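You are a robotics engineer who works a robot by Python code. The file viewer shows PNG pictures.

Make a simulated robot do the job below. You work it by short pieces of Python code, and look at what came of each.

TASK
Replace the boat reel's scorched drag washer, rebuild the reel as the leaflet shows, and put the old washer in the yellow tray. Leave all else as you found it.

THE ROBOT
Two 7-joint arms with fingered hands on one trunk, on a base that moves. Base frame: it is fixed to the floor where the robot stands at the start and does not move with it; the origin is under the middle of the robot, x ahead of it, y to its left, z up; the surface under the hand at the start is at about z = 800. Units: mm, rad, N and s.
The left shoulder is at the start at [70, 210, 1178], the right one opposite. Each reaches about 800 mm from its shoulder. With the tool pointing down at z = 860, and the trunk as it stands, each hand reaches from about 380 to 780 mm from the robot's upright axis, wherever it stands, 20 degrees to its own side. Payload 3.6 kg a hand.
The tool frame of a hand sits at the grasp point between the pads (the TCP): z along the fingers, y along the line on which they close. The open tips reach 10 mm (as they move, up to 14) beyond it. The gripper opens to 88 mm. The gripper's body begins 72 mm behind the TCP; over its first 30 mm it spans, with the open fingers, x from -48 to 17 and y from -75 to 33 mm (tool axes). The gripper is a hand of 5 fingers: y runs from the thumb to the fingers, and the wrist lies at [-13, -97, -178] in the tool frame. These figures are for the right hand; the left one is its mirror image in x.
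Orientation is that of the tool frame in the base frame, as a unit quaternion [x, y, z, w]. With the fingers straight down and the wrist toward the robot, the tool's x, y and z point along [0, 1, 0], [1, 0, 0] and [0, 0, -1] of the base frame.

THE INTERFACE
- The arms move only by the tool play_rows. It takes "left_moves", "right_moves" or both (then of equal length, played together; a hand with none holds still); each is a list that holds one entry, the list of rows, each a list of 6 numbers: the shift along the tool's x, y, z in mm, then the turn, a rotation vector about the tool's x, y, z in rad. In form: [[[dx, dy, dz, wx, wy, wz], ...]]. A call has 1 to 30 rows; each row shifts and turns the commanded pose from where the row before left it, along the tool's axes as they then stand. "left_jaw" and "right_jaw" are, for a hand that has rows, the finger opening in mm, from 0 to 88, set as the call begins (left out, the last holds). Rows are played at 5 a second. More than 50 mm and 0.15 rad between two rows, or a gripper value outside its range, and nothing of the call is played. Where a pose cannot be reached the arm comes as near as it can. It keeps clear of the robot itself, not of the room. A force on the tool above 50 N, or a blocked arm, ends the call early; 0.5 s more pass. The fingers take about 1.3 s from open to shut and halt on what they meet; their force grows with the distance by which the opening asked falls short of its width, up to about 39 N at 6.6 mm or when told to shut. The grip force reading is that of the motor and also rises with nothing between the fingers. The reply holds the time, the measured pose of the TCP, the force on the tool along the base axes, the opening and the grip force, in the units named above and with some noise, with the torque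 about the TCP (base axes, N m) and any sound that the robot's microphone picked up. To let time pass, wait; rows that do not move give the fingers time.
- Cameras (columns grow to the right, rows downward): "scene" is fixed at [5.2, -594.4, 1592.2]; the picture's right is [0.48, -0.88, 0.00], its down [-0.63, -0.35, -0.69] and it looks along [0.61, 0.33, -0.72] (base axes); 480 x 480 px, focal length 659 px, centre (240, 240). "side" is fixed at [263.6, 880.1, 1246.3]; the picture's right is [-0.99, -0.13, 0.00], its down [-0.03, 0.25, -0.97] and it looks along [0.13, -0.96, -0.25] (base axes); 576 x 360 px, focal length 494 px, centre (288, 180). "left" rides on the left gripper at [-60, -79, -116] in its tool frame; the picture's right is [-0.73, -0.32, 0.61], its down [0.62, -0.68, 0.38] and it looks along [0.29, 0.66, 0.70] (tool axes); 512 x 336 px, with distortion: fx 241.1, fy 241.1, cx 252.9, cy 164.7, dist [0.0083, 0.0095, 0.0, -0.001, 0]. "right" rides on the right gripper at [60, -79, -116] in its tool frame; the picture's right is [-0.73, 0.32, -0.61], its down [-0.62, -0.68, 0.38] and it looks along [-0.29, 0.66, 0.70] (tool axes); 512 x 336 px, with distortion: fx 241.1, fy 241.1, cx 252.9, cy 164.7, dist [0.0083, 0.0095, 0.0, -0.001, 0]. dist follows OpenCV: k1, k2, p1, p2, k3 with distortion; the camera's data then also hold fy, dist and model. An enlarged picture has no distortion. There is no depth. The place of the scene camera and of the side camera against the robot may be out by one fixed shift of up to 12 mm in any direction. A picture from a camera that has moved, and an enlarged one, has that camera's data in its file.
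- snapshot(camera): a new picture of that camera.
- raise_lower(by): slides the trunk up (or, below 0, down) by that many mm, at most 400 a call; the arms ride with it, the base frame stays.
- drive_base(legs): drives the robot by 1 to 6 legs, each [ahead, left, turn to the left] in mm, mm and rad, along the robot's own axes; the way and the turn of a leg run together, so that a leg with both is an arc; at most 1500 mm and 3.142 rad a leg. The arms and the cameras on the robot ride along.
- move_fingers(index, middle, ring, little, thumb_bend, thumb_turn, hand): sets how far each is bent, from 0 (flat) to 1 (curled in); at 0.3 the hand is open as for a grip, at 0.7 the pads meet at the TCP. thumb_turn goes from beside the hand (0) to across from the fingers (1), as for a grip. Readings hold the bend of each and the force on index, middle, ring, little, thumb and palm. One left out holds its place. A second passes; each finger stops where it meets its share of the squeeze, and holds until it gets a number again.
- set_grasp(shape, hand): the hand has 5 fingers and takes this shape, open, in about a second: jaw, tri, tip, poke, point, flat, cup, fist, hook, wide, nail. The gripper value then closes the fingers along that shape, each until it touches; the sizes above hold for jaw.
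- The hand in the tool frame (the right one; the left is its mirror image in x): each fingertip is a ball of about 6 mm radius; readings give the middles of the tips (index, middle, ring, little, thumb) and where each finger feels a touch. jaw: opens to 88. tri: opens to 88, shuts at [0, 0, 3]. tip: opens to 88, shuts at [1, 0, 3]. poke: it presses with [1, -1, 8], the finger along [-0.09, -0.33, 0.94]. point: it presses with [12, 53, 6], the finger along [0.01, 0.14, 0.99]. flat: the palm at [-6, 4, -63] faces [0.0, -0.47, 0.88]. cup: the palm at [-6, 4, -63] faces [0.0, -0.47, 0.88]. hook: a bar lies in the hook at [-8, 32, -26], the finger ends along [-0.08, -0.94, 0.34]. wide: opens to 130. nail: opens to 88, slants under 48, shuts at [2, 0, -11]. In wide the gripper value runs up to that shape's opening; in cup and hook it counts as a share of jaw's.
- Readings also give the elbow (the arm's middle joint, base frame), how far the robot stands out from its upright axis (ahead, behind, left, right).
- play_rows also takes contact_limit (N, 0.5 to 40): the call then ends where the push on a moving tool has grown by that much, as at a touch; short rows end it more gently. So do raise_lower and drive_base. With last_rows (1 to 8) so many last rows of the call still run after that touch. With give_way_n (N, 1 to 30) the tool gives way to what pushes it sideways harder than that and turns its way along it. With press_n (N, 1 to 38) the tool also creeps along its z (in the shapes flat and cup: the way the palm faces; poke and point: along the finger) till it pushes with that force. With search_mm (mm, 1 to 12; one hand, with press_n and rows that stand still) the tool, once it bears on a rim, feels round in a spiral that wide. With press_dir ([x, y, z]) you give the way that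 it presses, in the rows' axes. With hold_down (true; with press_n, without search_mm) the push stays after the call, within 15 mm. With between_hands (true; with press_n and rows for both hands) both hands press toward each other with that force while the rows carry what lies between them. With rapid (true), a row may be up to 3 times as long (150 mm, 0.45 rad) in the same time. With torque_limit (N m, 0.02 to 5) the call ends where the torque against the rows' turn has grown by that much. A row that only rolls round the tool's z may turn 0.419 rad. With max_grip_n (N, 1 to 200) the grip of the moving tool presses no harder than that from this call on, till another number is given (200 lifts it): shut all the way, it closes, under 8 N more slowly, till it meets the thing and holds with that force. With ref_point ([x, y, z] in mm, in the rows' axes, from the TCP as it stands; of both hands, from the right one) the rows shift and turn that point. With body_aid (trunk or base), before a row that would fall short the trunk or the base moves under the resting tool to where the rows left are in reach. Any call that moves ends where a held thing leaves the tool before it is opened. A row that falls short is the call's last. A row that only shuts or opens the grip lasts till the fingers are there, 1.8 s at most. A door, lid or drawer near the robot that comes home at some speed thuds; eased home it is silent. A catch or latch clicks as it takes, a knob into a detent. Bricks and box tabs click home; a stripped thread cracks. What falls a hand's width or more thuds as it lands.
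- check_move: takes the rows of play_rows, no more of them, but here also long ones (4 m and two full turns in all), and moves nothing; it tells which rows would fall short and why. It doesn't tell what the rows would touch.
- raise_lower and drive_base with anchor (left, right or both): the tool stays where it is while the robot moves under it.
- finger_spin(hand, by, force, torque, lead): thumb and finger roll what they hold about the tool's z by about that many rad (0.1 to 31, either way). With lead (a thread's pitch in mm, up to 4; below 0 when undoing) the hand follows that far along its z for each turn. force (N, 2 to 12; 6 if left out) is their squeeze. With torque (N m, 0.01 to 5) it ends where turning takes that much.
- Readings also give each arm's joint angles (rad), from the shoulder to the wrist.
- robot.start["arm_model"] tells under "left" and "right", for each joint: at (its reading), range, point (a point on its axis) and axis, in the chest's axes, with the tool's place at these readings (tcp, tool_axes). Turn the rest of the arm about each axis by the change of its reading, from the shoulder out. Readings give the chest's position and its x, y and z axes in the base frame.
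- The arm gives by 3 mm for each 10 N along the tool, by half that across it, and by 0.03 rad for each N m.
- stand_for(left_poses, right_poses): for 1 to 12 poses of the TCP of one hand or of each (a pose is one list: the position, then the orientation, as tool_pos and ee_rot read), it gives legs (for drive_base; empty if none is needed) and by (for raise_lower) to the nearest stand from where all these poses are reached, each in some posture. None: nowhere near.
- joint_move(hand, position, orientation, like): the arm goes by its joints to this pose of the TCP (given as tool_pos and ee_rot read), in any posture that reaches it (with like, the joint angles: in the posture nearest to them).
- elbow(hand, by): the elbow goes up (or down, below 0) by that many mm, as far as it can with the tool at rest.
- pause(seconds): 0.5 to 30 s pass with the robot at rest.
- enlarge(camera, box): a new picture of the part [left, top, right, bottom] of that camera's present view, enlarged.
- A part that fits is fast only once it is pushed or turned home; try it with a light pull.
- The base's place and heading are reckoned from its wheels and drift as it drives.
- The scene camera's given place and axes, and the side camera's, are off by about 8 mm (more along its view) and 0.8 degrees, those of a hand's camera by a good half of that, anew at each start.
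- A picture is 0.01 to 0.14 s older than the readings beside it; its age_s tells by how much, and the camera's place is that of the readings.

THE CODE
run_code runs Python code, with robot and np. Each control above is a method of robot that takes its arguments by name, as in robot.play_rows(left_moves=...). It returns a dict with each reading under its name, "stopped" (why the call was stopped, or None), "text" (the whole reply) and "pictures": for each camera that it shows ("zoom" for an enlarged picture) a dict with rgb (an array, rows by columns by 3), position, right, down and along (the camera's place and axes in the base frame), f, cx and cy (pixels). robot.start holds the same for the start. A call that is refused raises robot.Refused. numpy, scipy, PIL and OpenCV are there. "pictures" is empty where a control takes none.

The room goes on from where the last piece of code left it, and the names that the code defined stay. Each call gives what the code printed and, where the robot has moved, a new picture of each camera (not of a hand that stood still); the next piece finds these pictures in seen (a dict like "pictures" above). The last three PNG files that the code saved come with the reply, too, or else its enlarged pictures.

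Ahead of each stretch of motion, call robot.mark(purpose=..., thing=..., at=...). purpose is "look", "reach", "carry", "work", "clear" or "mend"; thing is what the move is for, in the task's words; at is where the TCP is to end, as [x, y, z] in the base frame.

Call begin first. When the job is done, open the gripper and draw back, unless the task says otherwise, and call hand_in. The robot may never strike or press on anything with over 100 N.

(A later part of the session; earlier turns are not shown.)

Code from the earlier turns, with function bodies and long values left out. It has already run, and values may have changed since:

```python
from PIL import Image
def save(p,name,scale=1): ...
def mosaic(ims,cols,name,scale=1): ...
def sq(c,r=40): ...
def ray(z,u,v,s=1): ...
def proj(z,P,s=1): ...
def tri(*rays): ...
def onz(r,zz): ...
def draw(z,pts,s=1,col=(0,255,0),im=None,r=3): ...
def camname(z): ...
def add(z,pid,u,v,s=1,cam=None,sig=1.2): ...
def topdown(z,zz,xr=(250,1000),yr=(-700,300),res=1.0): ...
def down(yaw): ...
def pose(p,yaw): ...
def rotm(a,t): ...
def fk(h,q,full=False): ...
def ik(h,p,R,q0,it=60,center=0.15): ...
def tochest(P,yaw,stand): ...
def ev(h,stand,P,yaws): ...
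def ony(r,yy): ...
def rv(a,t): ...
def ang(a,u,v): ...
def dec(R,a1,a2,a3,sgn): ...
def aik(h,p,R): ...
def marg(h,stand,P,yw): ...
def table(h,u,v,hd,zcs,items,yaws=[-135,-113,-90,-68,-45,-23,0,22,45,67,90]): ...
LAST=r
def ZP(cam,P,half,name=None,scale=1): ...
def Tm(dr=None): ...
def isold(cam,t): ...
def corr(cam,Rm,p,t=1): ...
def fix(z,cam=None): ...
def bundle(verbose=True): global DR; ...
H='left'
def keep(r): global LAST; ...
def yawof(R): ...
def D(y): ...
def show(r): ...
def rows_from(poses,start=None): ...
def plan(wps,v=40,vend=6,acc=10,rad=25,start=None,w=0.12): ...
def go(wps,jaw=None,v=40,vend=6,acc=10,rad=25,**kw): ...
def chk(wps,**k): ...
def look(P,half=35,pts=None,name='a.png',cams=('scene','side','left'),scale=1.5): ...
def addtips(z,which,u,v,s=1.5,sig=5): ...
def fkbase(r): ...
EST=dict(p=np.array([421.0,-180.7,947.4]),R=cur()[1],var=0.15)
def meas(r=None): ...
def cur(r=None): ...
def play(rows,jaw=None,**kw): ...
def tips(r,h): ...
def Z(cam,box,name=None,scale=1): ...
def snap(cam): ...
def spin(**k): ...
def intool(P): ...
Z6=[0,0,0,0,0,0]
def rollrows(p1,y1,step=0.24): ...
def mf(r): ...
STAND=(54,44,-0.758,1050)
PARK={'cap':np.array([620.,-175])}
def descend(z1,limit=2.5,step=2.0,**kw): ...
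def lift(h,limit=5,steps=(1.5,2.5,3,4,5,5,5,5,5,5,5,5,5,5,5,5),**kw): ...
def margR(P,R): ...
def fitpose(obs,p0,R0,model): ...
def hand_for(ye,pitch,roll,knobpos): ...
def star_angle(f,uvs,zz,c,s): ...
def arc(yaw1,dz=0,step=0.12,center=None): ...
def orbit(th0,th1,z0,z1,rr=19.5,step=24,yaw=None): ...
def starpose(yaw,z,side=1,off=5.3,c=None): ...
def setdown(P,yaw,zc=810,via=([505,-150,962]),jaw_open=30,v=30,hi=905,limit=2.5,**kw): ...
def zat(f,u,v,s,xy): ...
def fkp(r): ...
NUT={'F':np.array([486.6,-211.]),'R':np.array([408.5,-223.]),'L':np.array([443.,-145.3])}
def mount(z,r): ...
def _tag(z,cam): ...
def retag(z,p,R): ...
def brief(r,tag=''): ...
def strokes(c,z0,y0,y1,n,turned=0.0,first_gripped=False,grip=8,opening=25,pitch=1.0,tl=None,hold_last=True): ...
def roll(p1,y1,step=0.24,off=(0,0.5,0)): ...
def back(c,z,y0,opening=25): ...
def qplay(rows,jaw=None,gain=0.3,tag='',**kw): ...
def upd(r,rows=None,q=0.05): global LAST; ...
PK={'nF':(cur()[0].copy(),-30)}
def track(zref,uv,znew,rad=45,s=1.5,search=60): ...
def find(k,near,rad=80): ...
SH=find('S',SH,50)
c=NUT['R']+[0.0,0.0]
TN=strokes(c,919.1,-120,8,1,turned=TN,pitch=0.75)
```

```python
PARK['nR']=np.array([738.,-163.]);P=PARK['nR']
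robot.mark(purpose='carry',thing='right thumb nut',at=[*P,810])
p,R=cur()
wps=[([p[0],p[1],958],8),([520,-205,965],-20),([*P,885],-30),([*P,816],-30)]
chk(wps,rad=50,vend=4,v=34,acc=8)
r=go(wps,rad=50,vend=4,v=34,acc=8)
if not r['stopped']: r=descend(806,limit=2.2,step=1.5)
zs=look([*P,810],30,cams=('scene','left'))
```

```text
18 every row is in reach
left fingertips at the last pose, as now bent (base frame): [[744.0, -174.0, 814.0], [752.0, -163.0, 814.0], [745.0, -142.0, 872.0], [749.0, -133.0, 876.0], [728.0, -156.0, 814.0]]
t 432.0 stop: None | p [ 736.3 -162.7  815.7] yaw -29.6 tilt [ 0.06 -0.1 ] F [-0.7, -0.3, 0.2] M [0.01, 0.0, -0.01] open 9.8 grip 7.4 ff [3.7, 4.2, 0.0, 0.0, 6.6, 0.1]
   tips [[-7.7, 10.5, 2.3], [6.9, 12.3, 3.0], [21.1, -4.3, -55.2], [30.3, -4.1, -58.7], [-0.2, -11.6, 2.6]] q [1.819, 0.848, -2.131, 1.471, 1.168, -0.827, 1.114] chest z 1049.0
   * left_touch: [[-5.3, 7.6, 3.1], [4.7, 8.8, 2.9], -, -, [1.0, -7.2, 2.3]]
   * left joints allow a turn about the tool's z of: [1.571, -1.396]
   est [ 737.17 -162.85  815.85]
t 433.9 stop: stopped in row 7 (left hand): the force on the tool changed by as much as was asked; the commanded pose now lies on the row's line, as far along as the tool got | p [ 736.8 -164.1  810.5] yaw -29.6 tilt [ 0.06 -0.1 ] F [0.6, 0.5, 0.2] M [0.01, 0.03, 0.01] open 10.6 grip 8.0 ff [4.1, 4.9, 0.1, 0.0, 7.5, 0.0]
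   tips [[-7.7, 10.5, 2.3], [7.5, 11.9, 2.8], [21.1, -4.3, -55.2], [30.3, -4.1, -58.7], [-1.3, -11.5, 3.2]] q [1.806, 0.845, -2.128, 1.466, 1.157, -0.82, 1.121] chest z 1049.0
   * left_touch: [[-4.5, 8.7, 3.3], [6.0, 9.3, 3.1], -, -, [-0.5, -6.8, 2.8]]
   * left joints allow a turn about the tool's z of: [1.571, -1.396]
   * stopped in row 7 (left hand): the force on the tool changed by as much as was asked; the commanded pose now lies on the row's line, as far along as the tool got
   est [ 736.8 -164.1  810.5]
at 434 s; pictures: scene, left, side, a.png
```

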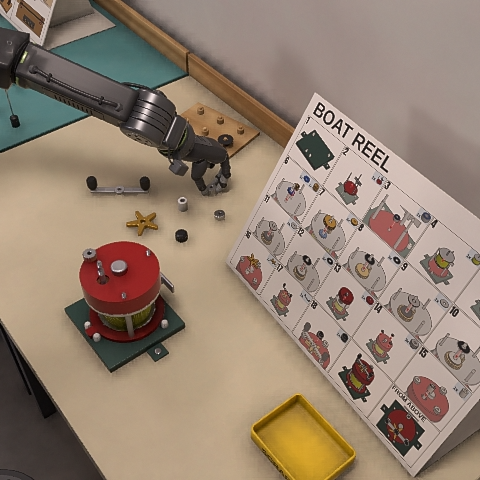

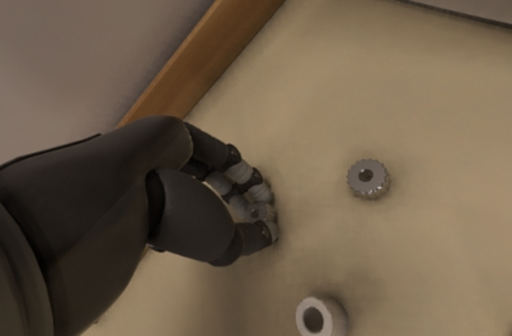

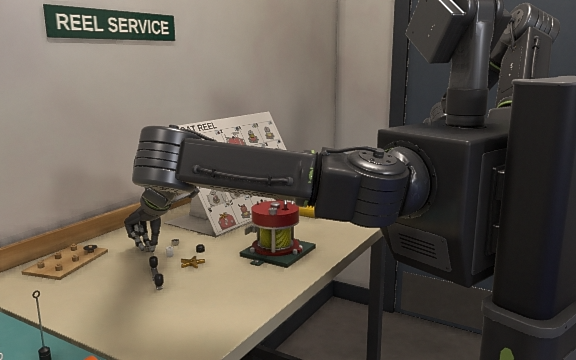

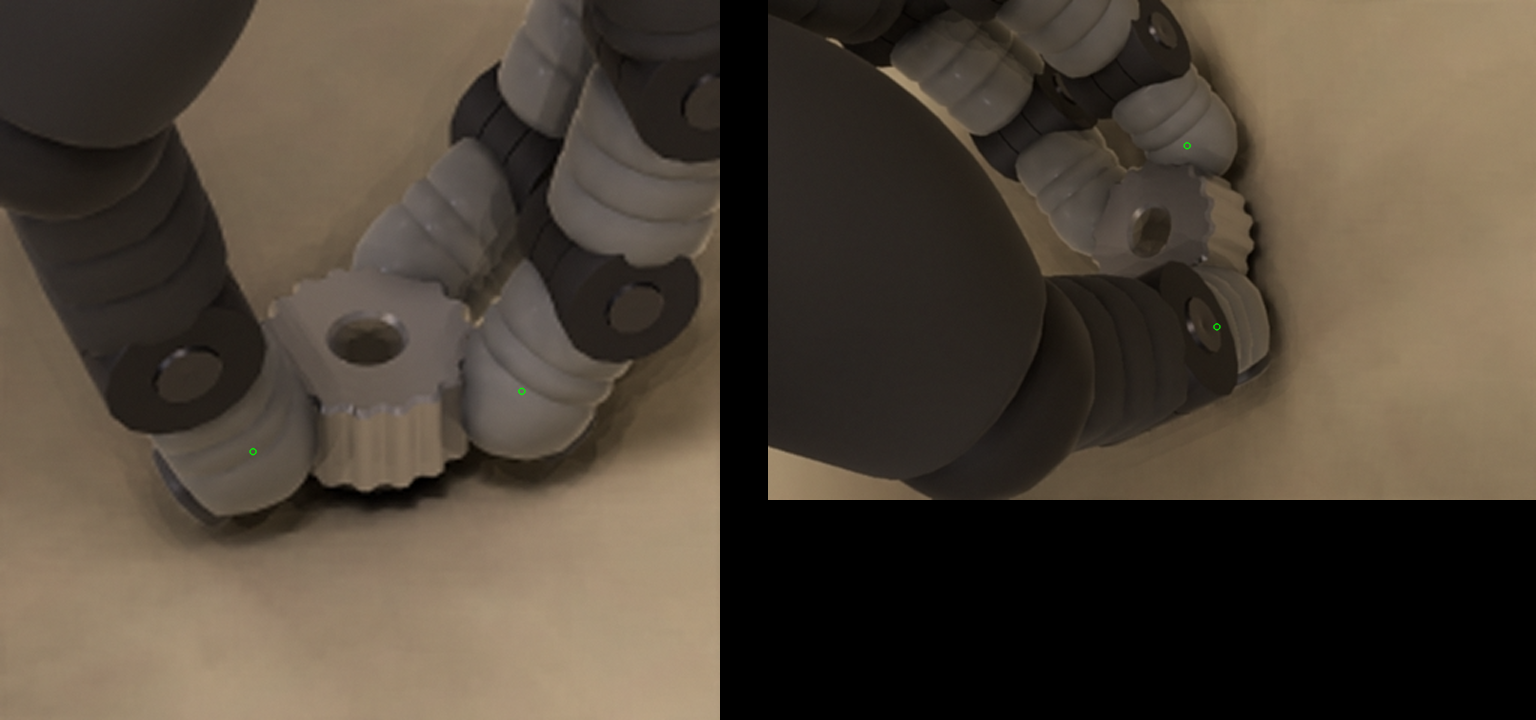

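```python
PK['nR']=(cur()[0],-30)
print(find('L',NUT['L']),find('S',SH,50))
for yw in (-95,-60,0,10,15,20,25,30): print(yw,marg(H,STAND,np.r_[NUT['L'],920],yw),marg(H,STAND,np.r_[NUT['R'],920],yw),marg(H,STAND,np.r_[NUT['F'],920],yw))
z=ZP('scene',[445,-190,905],75,'a.png',1.5)
```

```text
found L [ 441.52 -142.87] score 1.00
found S [ 418.94 -179.91] score 0.99
[ 441.52 -142.87] [ 418.94 -179.91]
-95 0.20837506601067846 0.36109947616487004 0.5184989616553259
-60 0.07631910743284154 0.2699334186327298 0.3786593469541706
0 0.1747549024210311 0.22397413801269694 0.18587885852320452
10 0.17431432584003348 0.18585470392878545 0.15113829281811464
15 0.14535565241477877 0.1801081667175537 0.12358638101255948
20 0.13121848859211083 0.16809547115779755 0.10142902662873343
25 0.13281658654715844 0.12693412675451987 0.10378315473313116
30 0.119394522907317 0.12071824606435921 0.06216007893351372
at 434 s; pictures: a.png
```

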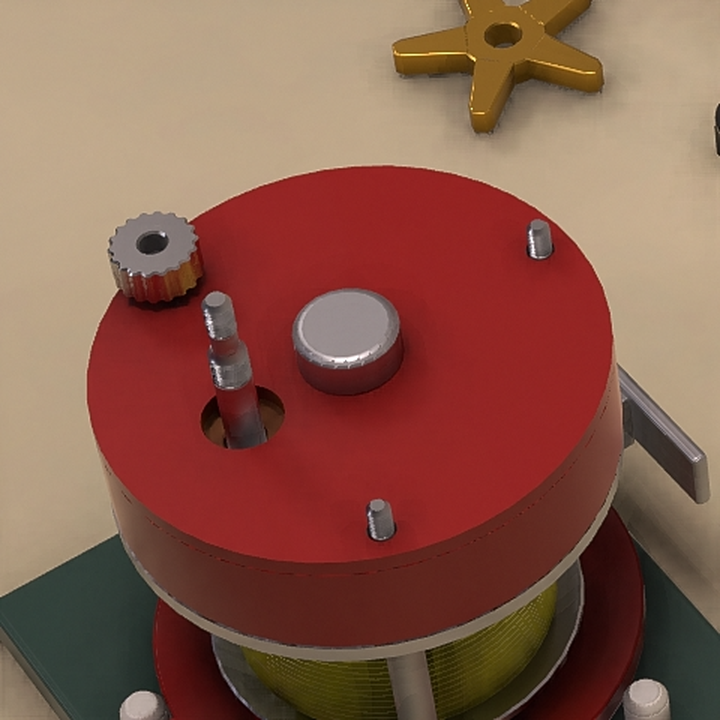

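```python
COVREF=z
NUT['L']=np.array([441.5,-142.9]);c=NUT['L']+[0.1,-0.1]
robot.mark(purpose='clear',thing='right thumb nut',at=[737,-164,850])
r=qplay([Z6,Z6],jaw=26,tag='open')
p,R=cur()
wps=[([p[0],p[1],850],-30),([540,-135,962],-70),([*c,958],-88),([*c,932],-88)]
chk(wps,rad=35,vend=4,v=38,acc=9)
robot.mark(purpose='reach',thing='left thumb nut',at=[*c,919.1])
r=go(wps,rad=35,vend=4,v=38,acc=9)
zs=look([*c,922],30,pts=[[*c,920]],cams=('scene','left'))
```

```text
open t 435.7 p [ 738.1 -162.9  810.8] yaw -30 F [-0.16 -0.2   0.2 ] Mz 0.02 open 25.8 ff [0.0, 0.0, 0.1]  
15 every row is in reach
left fingertips at the last pose, as now bent (base frame): [[436.0, -160.0, 929.0], [450.0, -159.0, 929.0], [463.0, -134.0, 979.0], [473.0, -133.0, 985.0], [442.0, -120.0, 929.0]]
t 439.4 stop: None | p [ 443.1 -138.9  931.9] yaw -88.5 tilt [0. 0.] F [0.3, -0.7, -0.1] M [0.02, -0.01, 0.0] open 25.6 grip 0.1 ff [0.1, 0.0, 0.0, 0.0, 0.0, 0.0]
   tips [[-6.3, 18.4, 3.0], [6.5, 19.3, 3.2], [20.7, -6.2, -47.1], [30.6, -5.8, -52.1], [0.1, -20.1, 3.1]] q [2.133, 1.091, -1.957, 2.353, 1.517, -0.902, 0.538] chest z 1049.2
   * left joints allow a turn about the tool's z of: [1.92, -2.618]
   est [ 442.33 -141.01  931.95]
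at 439 s; pictures: scene, left, side, a.png
```

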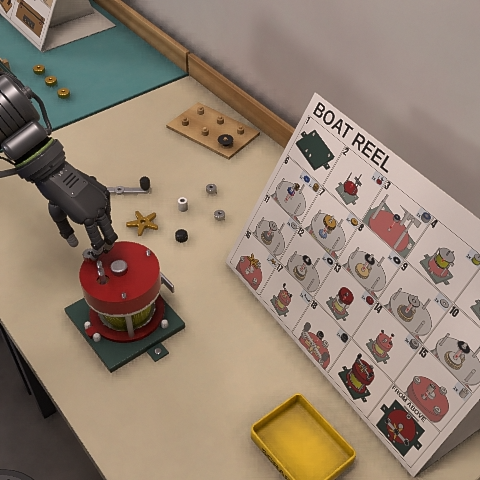

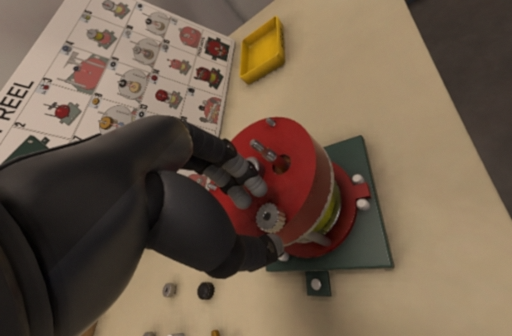

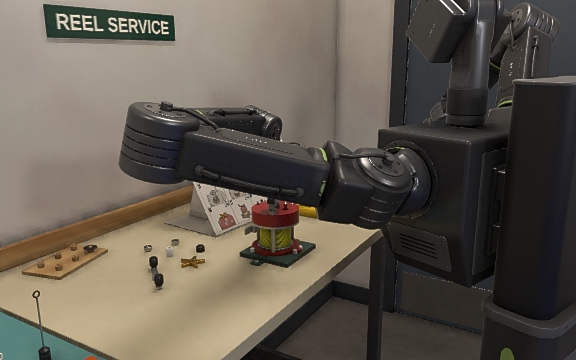

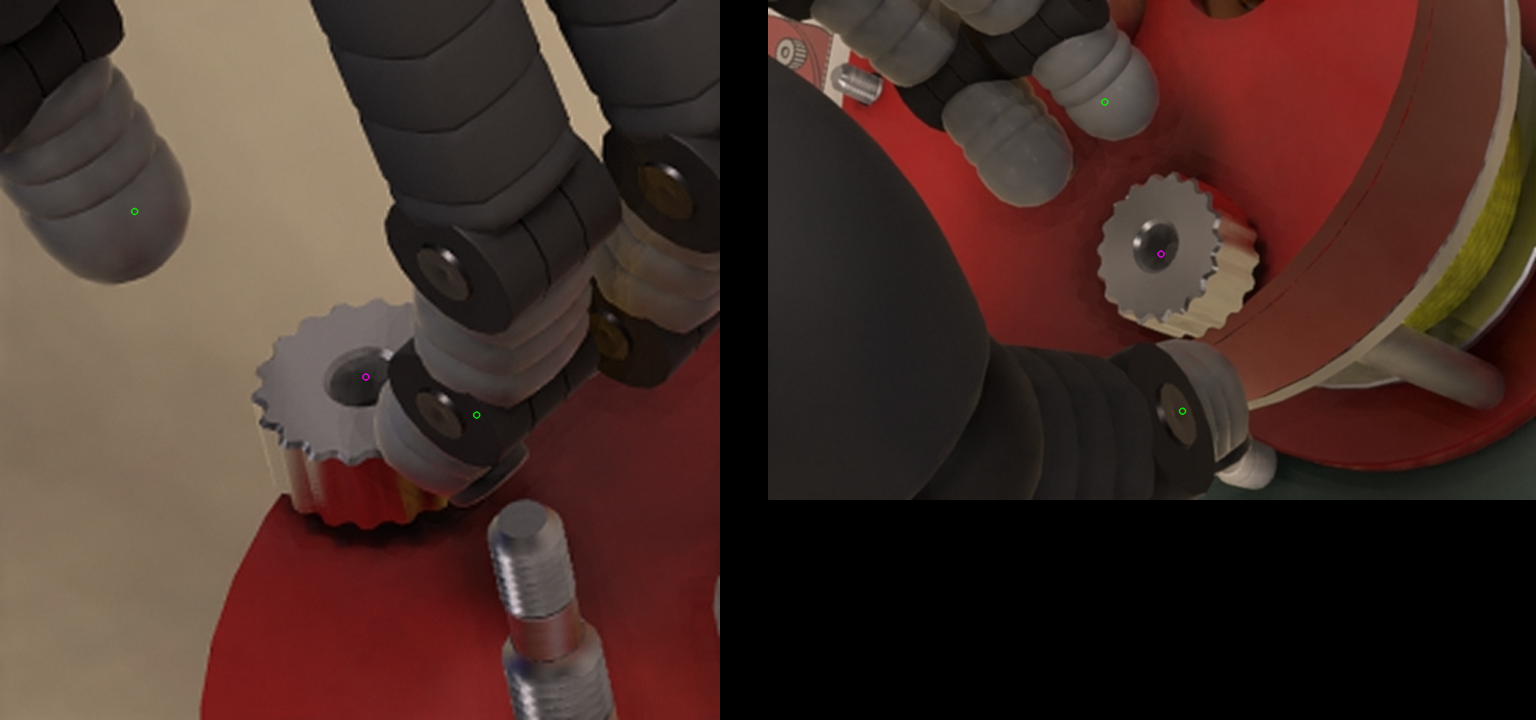

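```python
Pm=onz(ray(fix(zs[1]),1156-768,246,1.5),920);print(Pm,intool(Pm),fkp(LAST))
print(onz(ray(fix(zs[0]),362,377,1.5),920))
```

```text
[ 441.79 -144.21  920.  ] [-0.64  3.18 11.95] [ 440.07 -136.24  932.45]
[ 441.41 -142.76  920.  ]
at 439 s; pictures: none, as the robot has not moved
```

```python
EST['p']=EST['p']+[-0.2,1.3,0]
p,R=cur()
r=qplay(rows_from([(np.r_[c+(p[:2]-c)*s,z],D(-90)) for s,z in((0.4,929),(0.05,925.5),(0,922),(0,919.8),(0,919.1))])+[Z6],tag='down')
zs=look([*c,920],22,pts=[[*c,920]],cams=('scene','left'))
```

```text
down t 440.8 p [ 440.8 -142.9  919.1] yaw -90 F [1.2 0.3 0.1] Mz 0.0 open 25.6 ff [0.0, 0.0, 0.0]
at 441 s; pictures: scene, left, side, a.png
```

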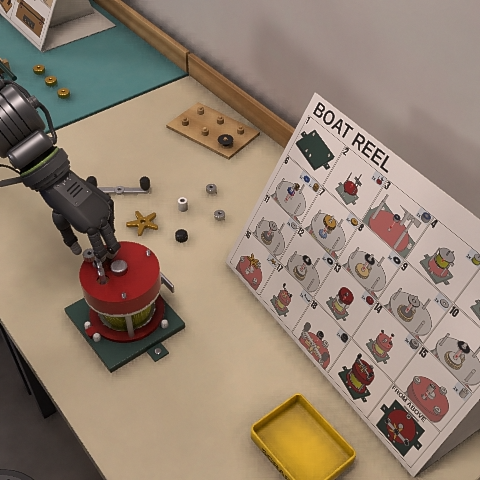

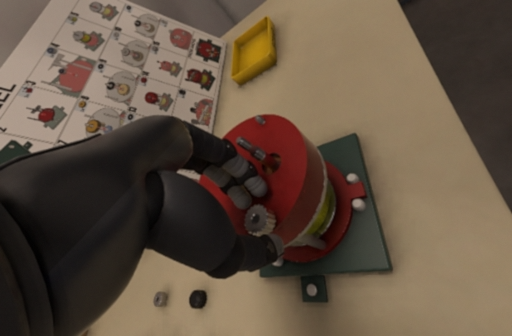

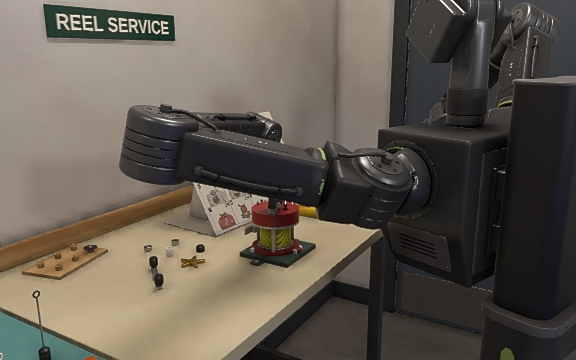

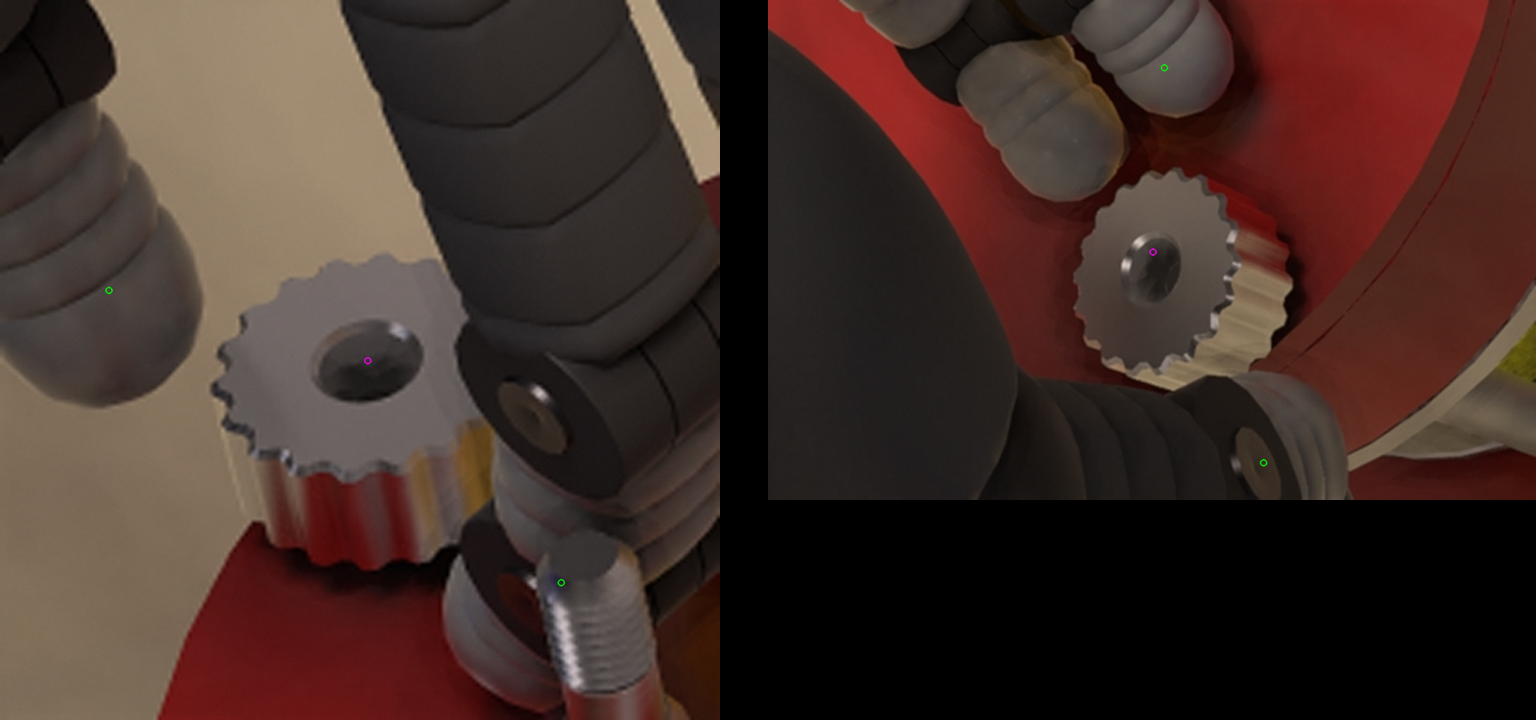

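```python
Pm=onz(ray(fix(zs[1]),1151-768,268,1.5),920);print(Pm,intool(Pm))
EST['p']=EST['p']+np.r_[(NUT['L']-Pm[:2])*0.6,0]
robot.mark(purpose='work',thing='left thumb nut',at=[*c,921.5])
R=cur()[1]
r=qplay(rows_from([(np.r_[c,919.1]-R.apply([0,0.5,0]),R)])+[Z6]*5,jaw=0,max_grip_n=13,tag='grip')
TN=strokes(c,919.1,-90,14,1,turned=0,first_gripped=True,grip=13,pitch=0.75);print(TN)
zs=look([*c,918],25,cams=('side','left'))
```

```text
[ 442.35 -141.75  920.  ] [ 0.99 -1.22 -0.9 ]
grip t 442.5 p [ 440.5 -142.9  919.3] yaw -90 F [-0.71  1.23 -0.1 ] Mz -0.02 open 10.4 ff [5.5, 5.9, 11.7]  
turn t 444.9 p [ 441.5 -145.7  920.2] yaw 14 F [-0.94 -2.57 -0.2 ] Mz -0.03 open 9.7 ff [6.5, 5.9, 11.0]  
103.98332154486712
at 445 s; pictures: scene, left, side, a.png
```

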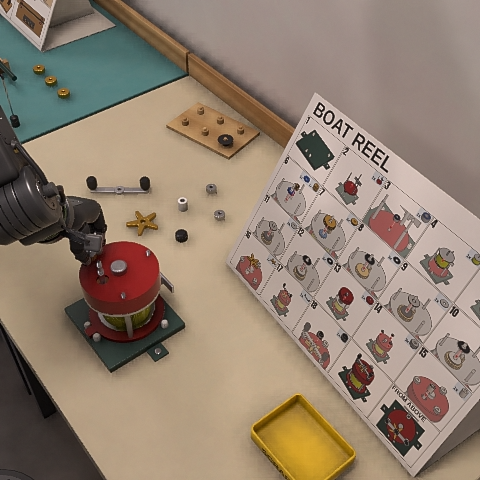

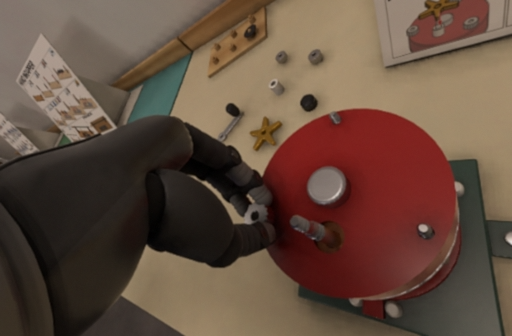

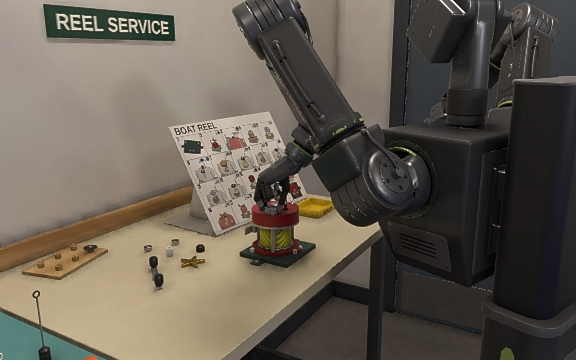

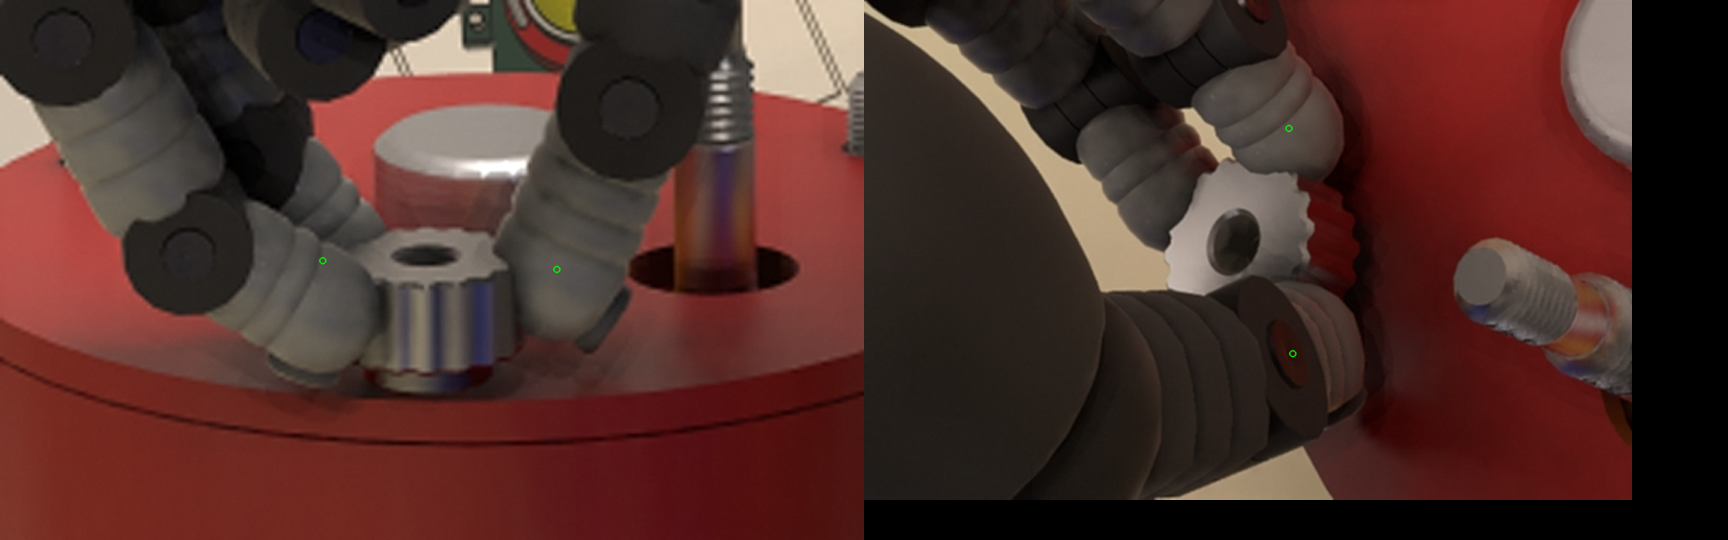

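```python
back(c,919.1+0.75*TN/360,-92)
TN=strokes(c,919.1,-92,15,6,turned=TN,pitch=0.75);print(TN,TN/360)
zs=look([*c,918],25,cams=('side','left'))
```

```text
back t 448.8 p [ 444.1 -142.4  918.8] yaw -92 F [-0.8  0.7  0.3] Mz 0.04 open 23.2 ff [0.1, 0.0, 0.0]  
turn t 452.5 p [ 441.1 -143.   918.5] yaw 15 F [-0.56  2.23 -0.08] Mz 0.02 open 8.1 ff [4.5, 4.8, 6.5]  
back t 455.5 p [ 442.8 -141.1  920.6] yaw -92 F [-0.1  0.2  0.2] Mz 0.03 open 23.1 ff [0.1, 0.1, 0.0]  
turn t 458.7 p [ 440.1 -143.6  918.5] yaw 15 F [ 1.84 -0.56 -0.32] Mz 0.0 open 10.4 ff [5.7, 3.5, 6.6]  
back t 461.8 p [ 441.5 -141.6  920.1] yaw -92 F [0.1 0.4 1.2] Mz 0.01 open 23.3 ff [0.1, 0.0, 0.0]  
turn t 464.9 p [ 442.  -143.2  920.1] yaw 15 F [ 1.97 -0.88 -0.21] Mz -0.03 open 11.1 ff [5.9, 3.0, 6.4]  
back t 468.0 p [ 441.7 -141.3  920.6] yaw -92 F [ 0.6  0.  -0.2] Mz 0.02 open 23.3 ff [0.1, 0.1, 0.0]  
turn t 471.2 p [ 440.7 -143.6  919.5] yaw 15 F [ 2.2  -2.51 -0.35] Mz -0.03 open 10.3 ff [6.3, 5.0, 6.8]  
back t 474.3 p [ 441.2 -142.   921.2] yaw -92 F [-0.4 -0.2 -0.5] Mz 0.0 open 24.6 ff [0.1, 0.0, 0.0]  
turn t 477.5 p [ 440.7 -143.9  919.2] yaw 15 F [ 2.51 -0.8   0.44] Mz 0.01 open 10.1 ff [4.5, 4.6, 5.8]  
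back t 480.6 p [ 441.3 -141.2  919.8] yaw -92 F [-0.1  0.6 -0.7] Mz 0.06 open 24.6 ff [0.0, 0.1, 0.1]  
turn t 483.9 p [ 440.6 -143.4  919.6] yaw 15 F [ 1.43 -2.18 -0.08] Mz -0.05 open 11.5 ff [5.0, 3.1, 6.1]  
746.1978712163262 2.0727718644897952
at 484 s; pictures: scene, side, a.png
```

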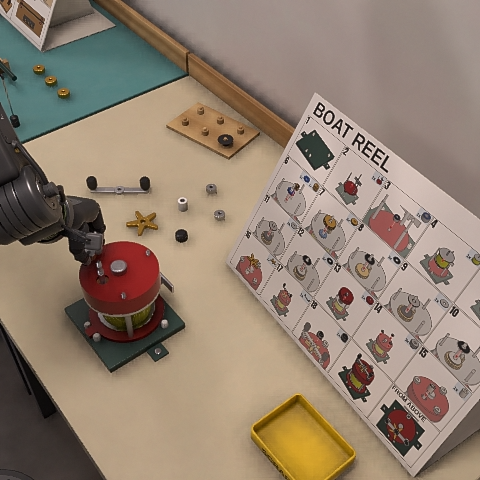

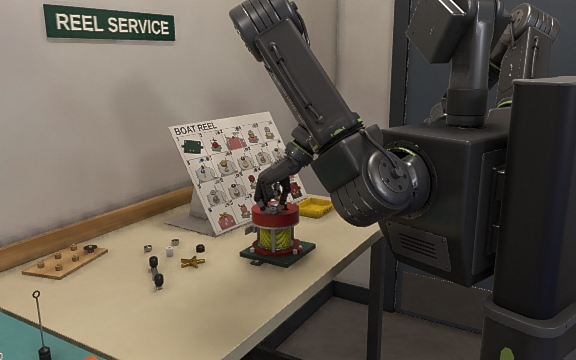

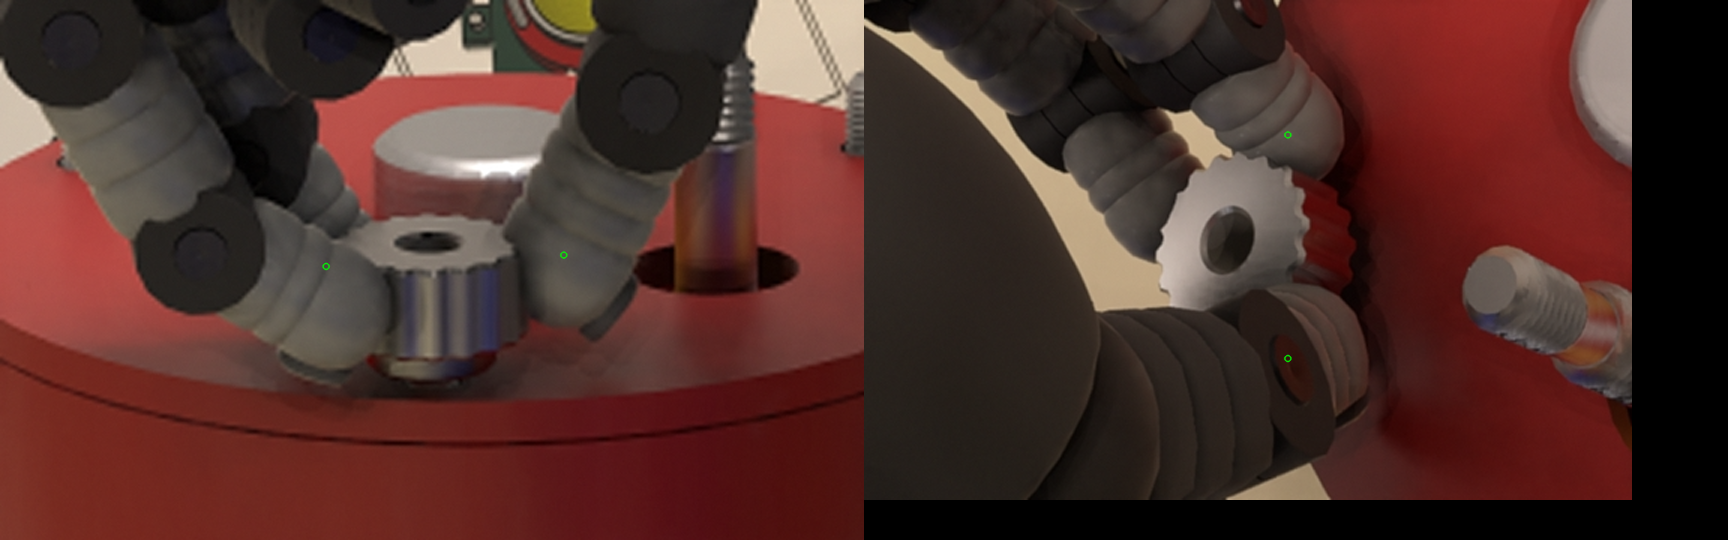

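```python
c=c+[0.4,-0.3]
back(c,919.3+0.78*TN/360,-92)
TN=strokes(c,919.3,-92,15,5,turned=TN,pitch=0.78);print(TN,TN/360)
robot.mark(purpose='carry',thing='left thumb nut',at=[*c,927])
r=lift(4,limit=3.0,steps=(1,1.2,1.8))
zs=look([*c,920],25,cams=('side','left'))
```

```text
back t 487.0 p [ 442.3 -143.   921.2] yaw -92 F [-0.5  0.4  0. ] Mz 0.0 open 26.3 ff [0.1, 0.1, 0.0]  
turn t 490.0 p [ 442.4 -143.4  921. ] yaw 15 F [ 1.28  0.78 -0.18] Mz -0.02 open 12.6 ff [4.3, 4.6, 6.1]  
back t 493.0 p [ 443.9 -142.3  921.3] yaw -92 F [0.3 0.2 0.3] Mz 0.0 open 26.7 ff [0.1, 0.1, 0.0]  
turn t 496.0 p [ 440.2 -142.6  921.8] yaw 15 F [-0.24  2.44  0.1 ] Mz -0.02 open 8.2 ff [4.2, 5.1, 7.7]  
back t 499.3 p [ 443.  -144.7  921.4] yaw -92 F [-0.3  0.1 -0.2] Mz -0.03 open 22.6 ff [0.1, 0.1, 0.0]  
turn t 502.2 p [ 441.9 -143.   921.9] yaw 15 F [ 3.67 -0.02 -0.13] Mz -0.02 open 8.9 ff [6.2, 4.3, 6.0]  
back t 505.3 p [ 440.8 -142.   922.9] yaw -92 F [ 0.1  0.4 -0.1] Mz -0.02 open 24.7 ff [0.1, 0.0, 0.1]  
turn t 508.5 p [ 441.5 -144.6  921.2] yaw 15 F [ 1.76 -0.34  0.64] Mz -0.02 open 12.9 ff [4.8, 5.1, 5.9]  
back t 511.6 p [ 441.3 -144.6  921.5] yaw -92 F [-0.4  0.   0.1] Mz 0.02 open 25.5 ff [0.0, 0.0, 0.0]  
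turn t 514.8 p [ 441.  -142.8  920.5] yaw 15 F [ 1.34 -0.04  0.06] Mz 0.03 open 12.5 ff [3.0, 3.5, 4.1]  
1281.3538511190868 3.5593162531085745
t 515.9 stop: None | p [ 440.3 -142.7  925.2] yaw 15.1 tilt [-0.02  0.16] F [1.2, 0.7, -0.6] M [-0.01, -0.01, 0.02] open 12.1 grip 5.9 ff [3.0, 3.6, 0.1, 0.0, 3.9, 0.1]
   tips [[-7.7, 11.0, 3.5], [7.3, 11.3, 4.0], [21.1, -3.6, -55.2], [30.4, -5.2, -59.1], [0.6, -13.1, 1.5]] q [2.552, 0.227, -2.36, 2.199, 1.834, -1.297, 2.527] chest z 1049.1
   * left_touch: [[-5.6, 7.1, 3.9], [5.3, 7.1, 4.3], -, -, [-0.5, -9.2, 1.8]]
   * left joints allow a turn about the tool's z of: [1.745, -0.873]
   est [ 441.13 -143.12  925.51]
at 516 s; pictures: scene, left, side, a.png
```

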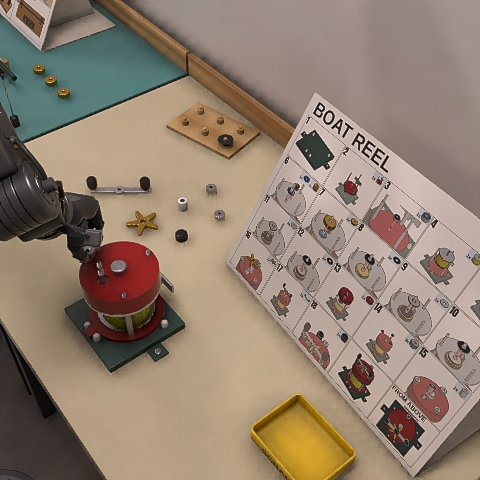

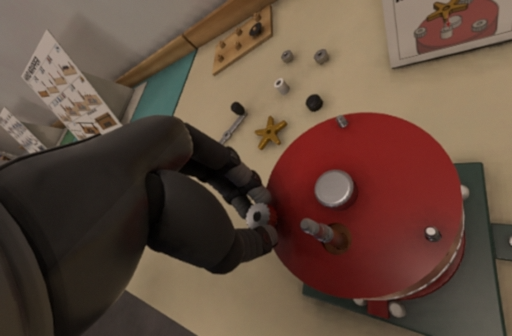

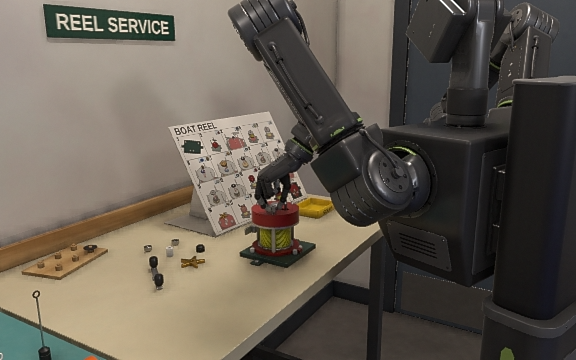

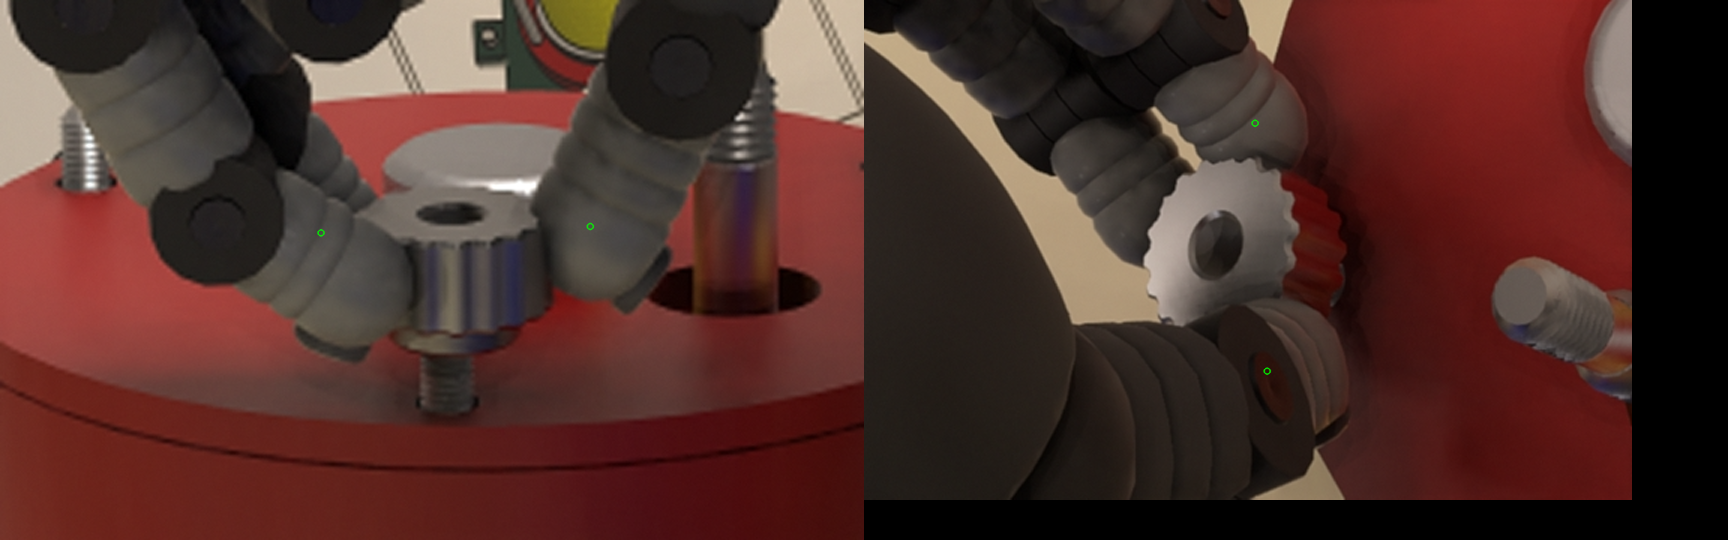

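```python
PARK['nL']=np.array([742.,-98.]);P=PARK['nL']
robot.mark(purpose='carry',thing='left thumb nut',at=[*P,810])
p,R=cur()
wps=[([p[0],p[1],952],15),([540,-125,955],-15),([*P,885],-30),([*P,816],-30)]
chk(wps,rad=35,vend=4,v=34,acc=6)
r=go(wps,rad=35,vend=4,v=34,acc=6)
if not r['stopped']: r=descend(806,limit=2.2,step=1.5)
zs=look([*P,810],30,cams=('scene','left'))
```

```text
19 every row is in reach
left fingertips at the last pose, as now bent (base frame): [[749.0, -109.0, 813.0], [756.0, -97.0, 813.0], [750.0, -77.0, 872.0], [754.0, -68.0, 876.0], [731.0, -91.0, 815.0]]
t 520.9 stop: None | p [745.  -97.1 817.5] yaw -29.9 tilt [ 0.06 -0.1 ] F [0.5, 0.2, -0.6] M [0.02, -0.02, 0.02] open 12.1 grip 6.1 ff [2.6, 2.5, 0.0, 0.0, 4.5, 0.1]
   tips [[-7.3, 10.9, 2.9], [7.8, 11.2, 3.8], [21.1, -3.6, -55.2], [30.4, -5.2, -59.1], [0.6, -13.1, 1.5]] q [1.85, 1.049, -2.128, 1.595, 1.136, -0.826, 1.025] chest z 1050.0
   * left_touch: [[-5.4, 7.3, 2.5], [6.3, 7.4, 4.1], -, -, [-0.5, -8.9, 2.1]]
   * left joints allow a turn about the tool's z of: [1.571, -1.396]
   est [743.46 -97.56 816.73]
t 523.0 stop: stopped in row 8 (left hand): the force on the tool changed by as much as was asked; the commanded pose now lies on the row's line, as far along as the tool got | p [742.7 -97.7 810.5] yaw -29.9 tilt [ 0.06 -0.1 ] F [0.7, 0.4, 0.3] M [0.0, -0.05, 0.0] open 12.5 grip 7.1 ff [3.2, 3.1, 0.1, 0.0, 5.4, 0.1]
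   tips [[-6.8, 10.3, 3.0], [7.9, 10.1, 4.7], [21.1, -3.6, -55.2], [30.4, -5.2, -59.1], [0.6, -14.2, 2.5]] q [1.833, 1.052, -2.126, 1.604, 1.114, -0.82, 1.044] chest z 1050.0
   * left_touch: [[-4.8, 6.7, 3.6], [6.7, 6.2, 3.0], -, -, [-0.3, -8.5, 2.1]]
   * left joints allow a turn about the tool's z of: [1.571, -1.396]
   * stopped in row 8 (left hand): the force on the tool changed by as much as was asked; the commanded pose now lies on the row's line, as far along as the tool got
   est [742.7 -97.7 810.5]
at 523 s; pictures: scene, left, side, a.png
```

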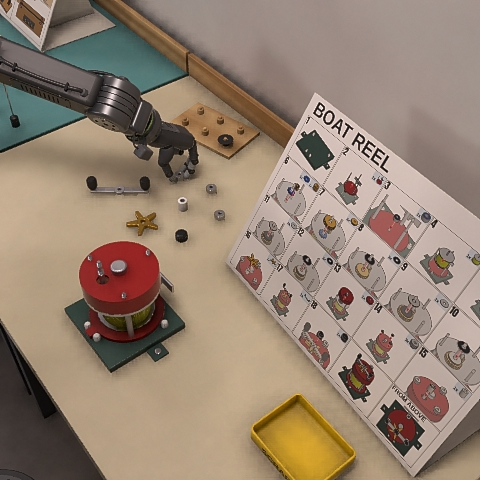

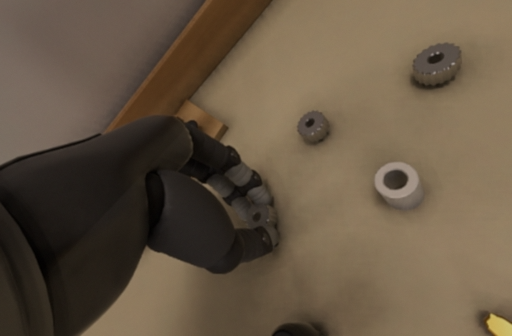

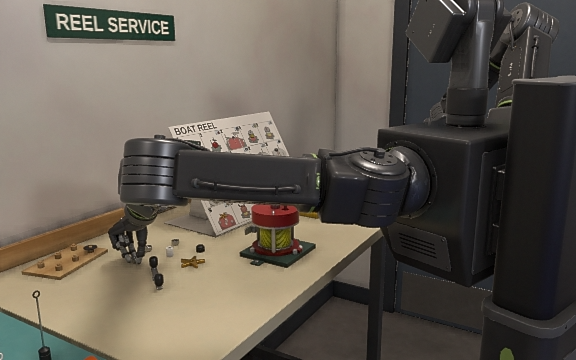

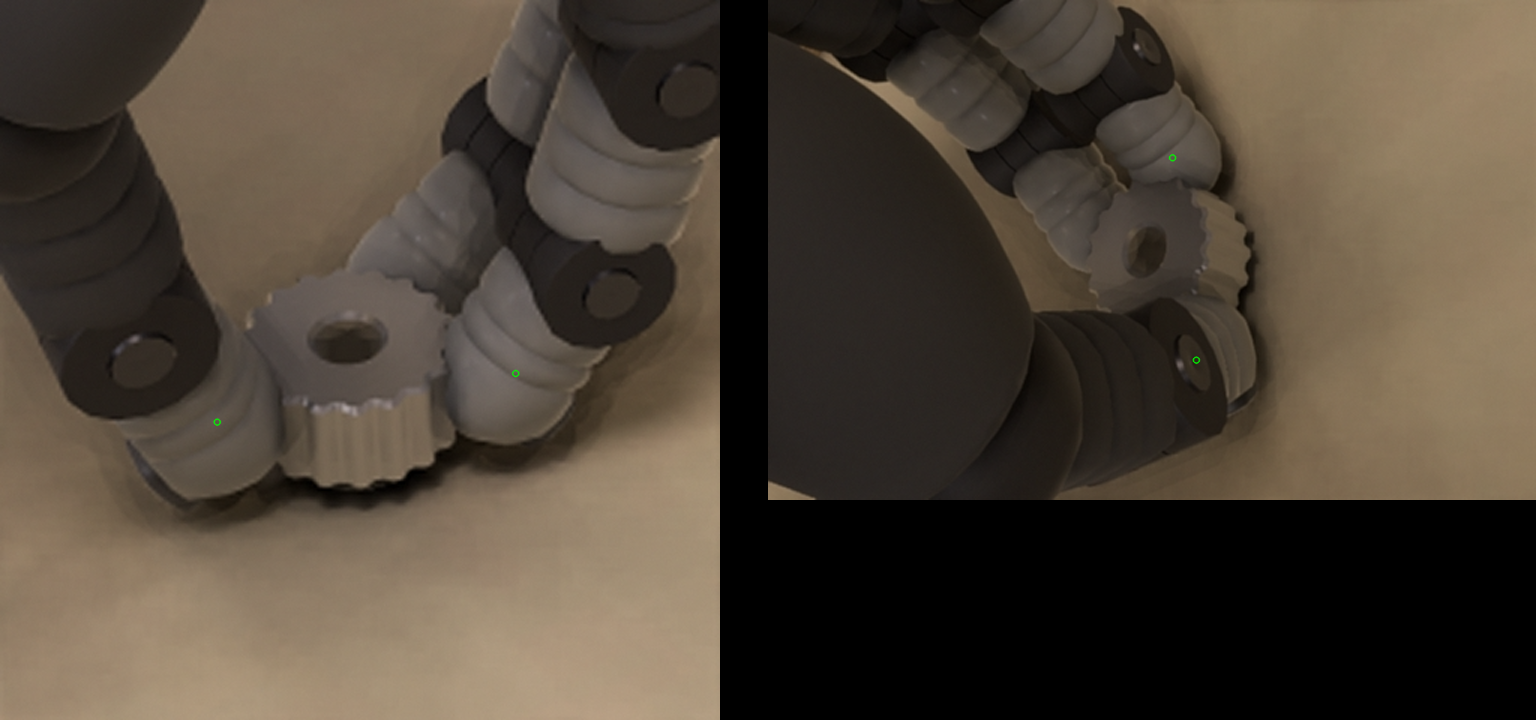

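```python
PK['nL']=(cur()[0],-30)
z=ZP('scene',[445,-190,900],68);f=fix(z)
def circ(c,r,zz,n=72):
    a=np.linspace(0,2*np.pi,n,endpoint=False);return np.c_[c[0]+r*np.cos(a),c[1]+r*np.sin(a),np.full(n,zz)]
S3=np.array([NUT[k] for k in 'FRL'])
A=np.c_[2*S3,np.ones(3)];sol=np.linalg.solve(A,(S3**2).sum(1));print('stud circle',sol[:2],np.sqrt(sol[2]+sol[0]**2+sol[1]**2))
CC=sol[:2]
im=draw(f,circ(CC,54,908.2),3,(0,255,0),r=2)
draw(f,circ(CC,54,878),3,(0,255,255),im,r=2)
draw(f,np.c_[S3,[916]*3],3,(255,0,255),im);draw(f,np.c_[S3,[908.2]*3],3,(255,255,0),im);draw(f,np.array([[*SH,944.5],[*CC,918]]),3,(255,0,255),im)
Image.fromarray(im).save('a.png');COVREF=z
```

```text
stud circle [ 443.03 -189.73] 46.85366031688352
at 523 s; pictures: a.png
```

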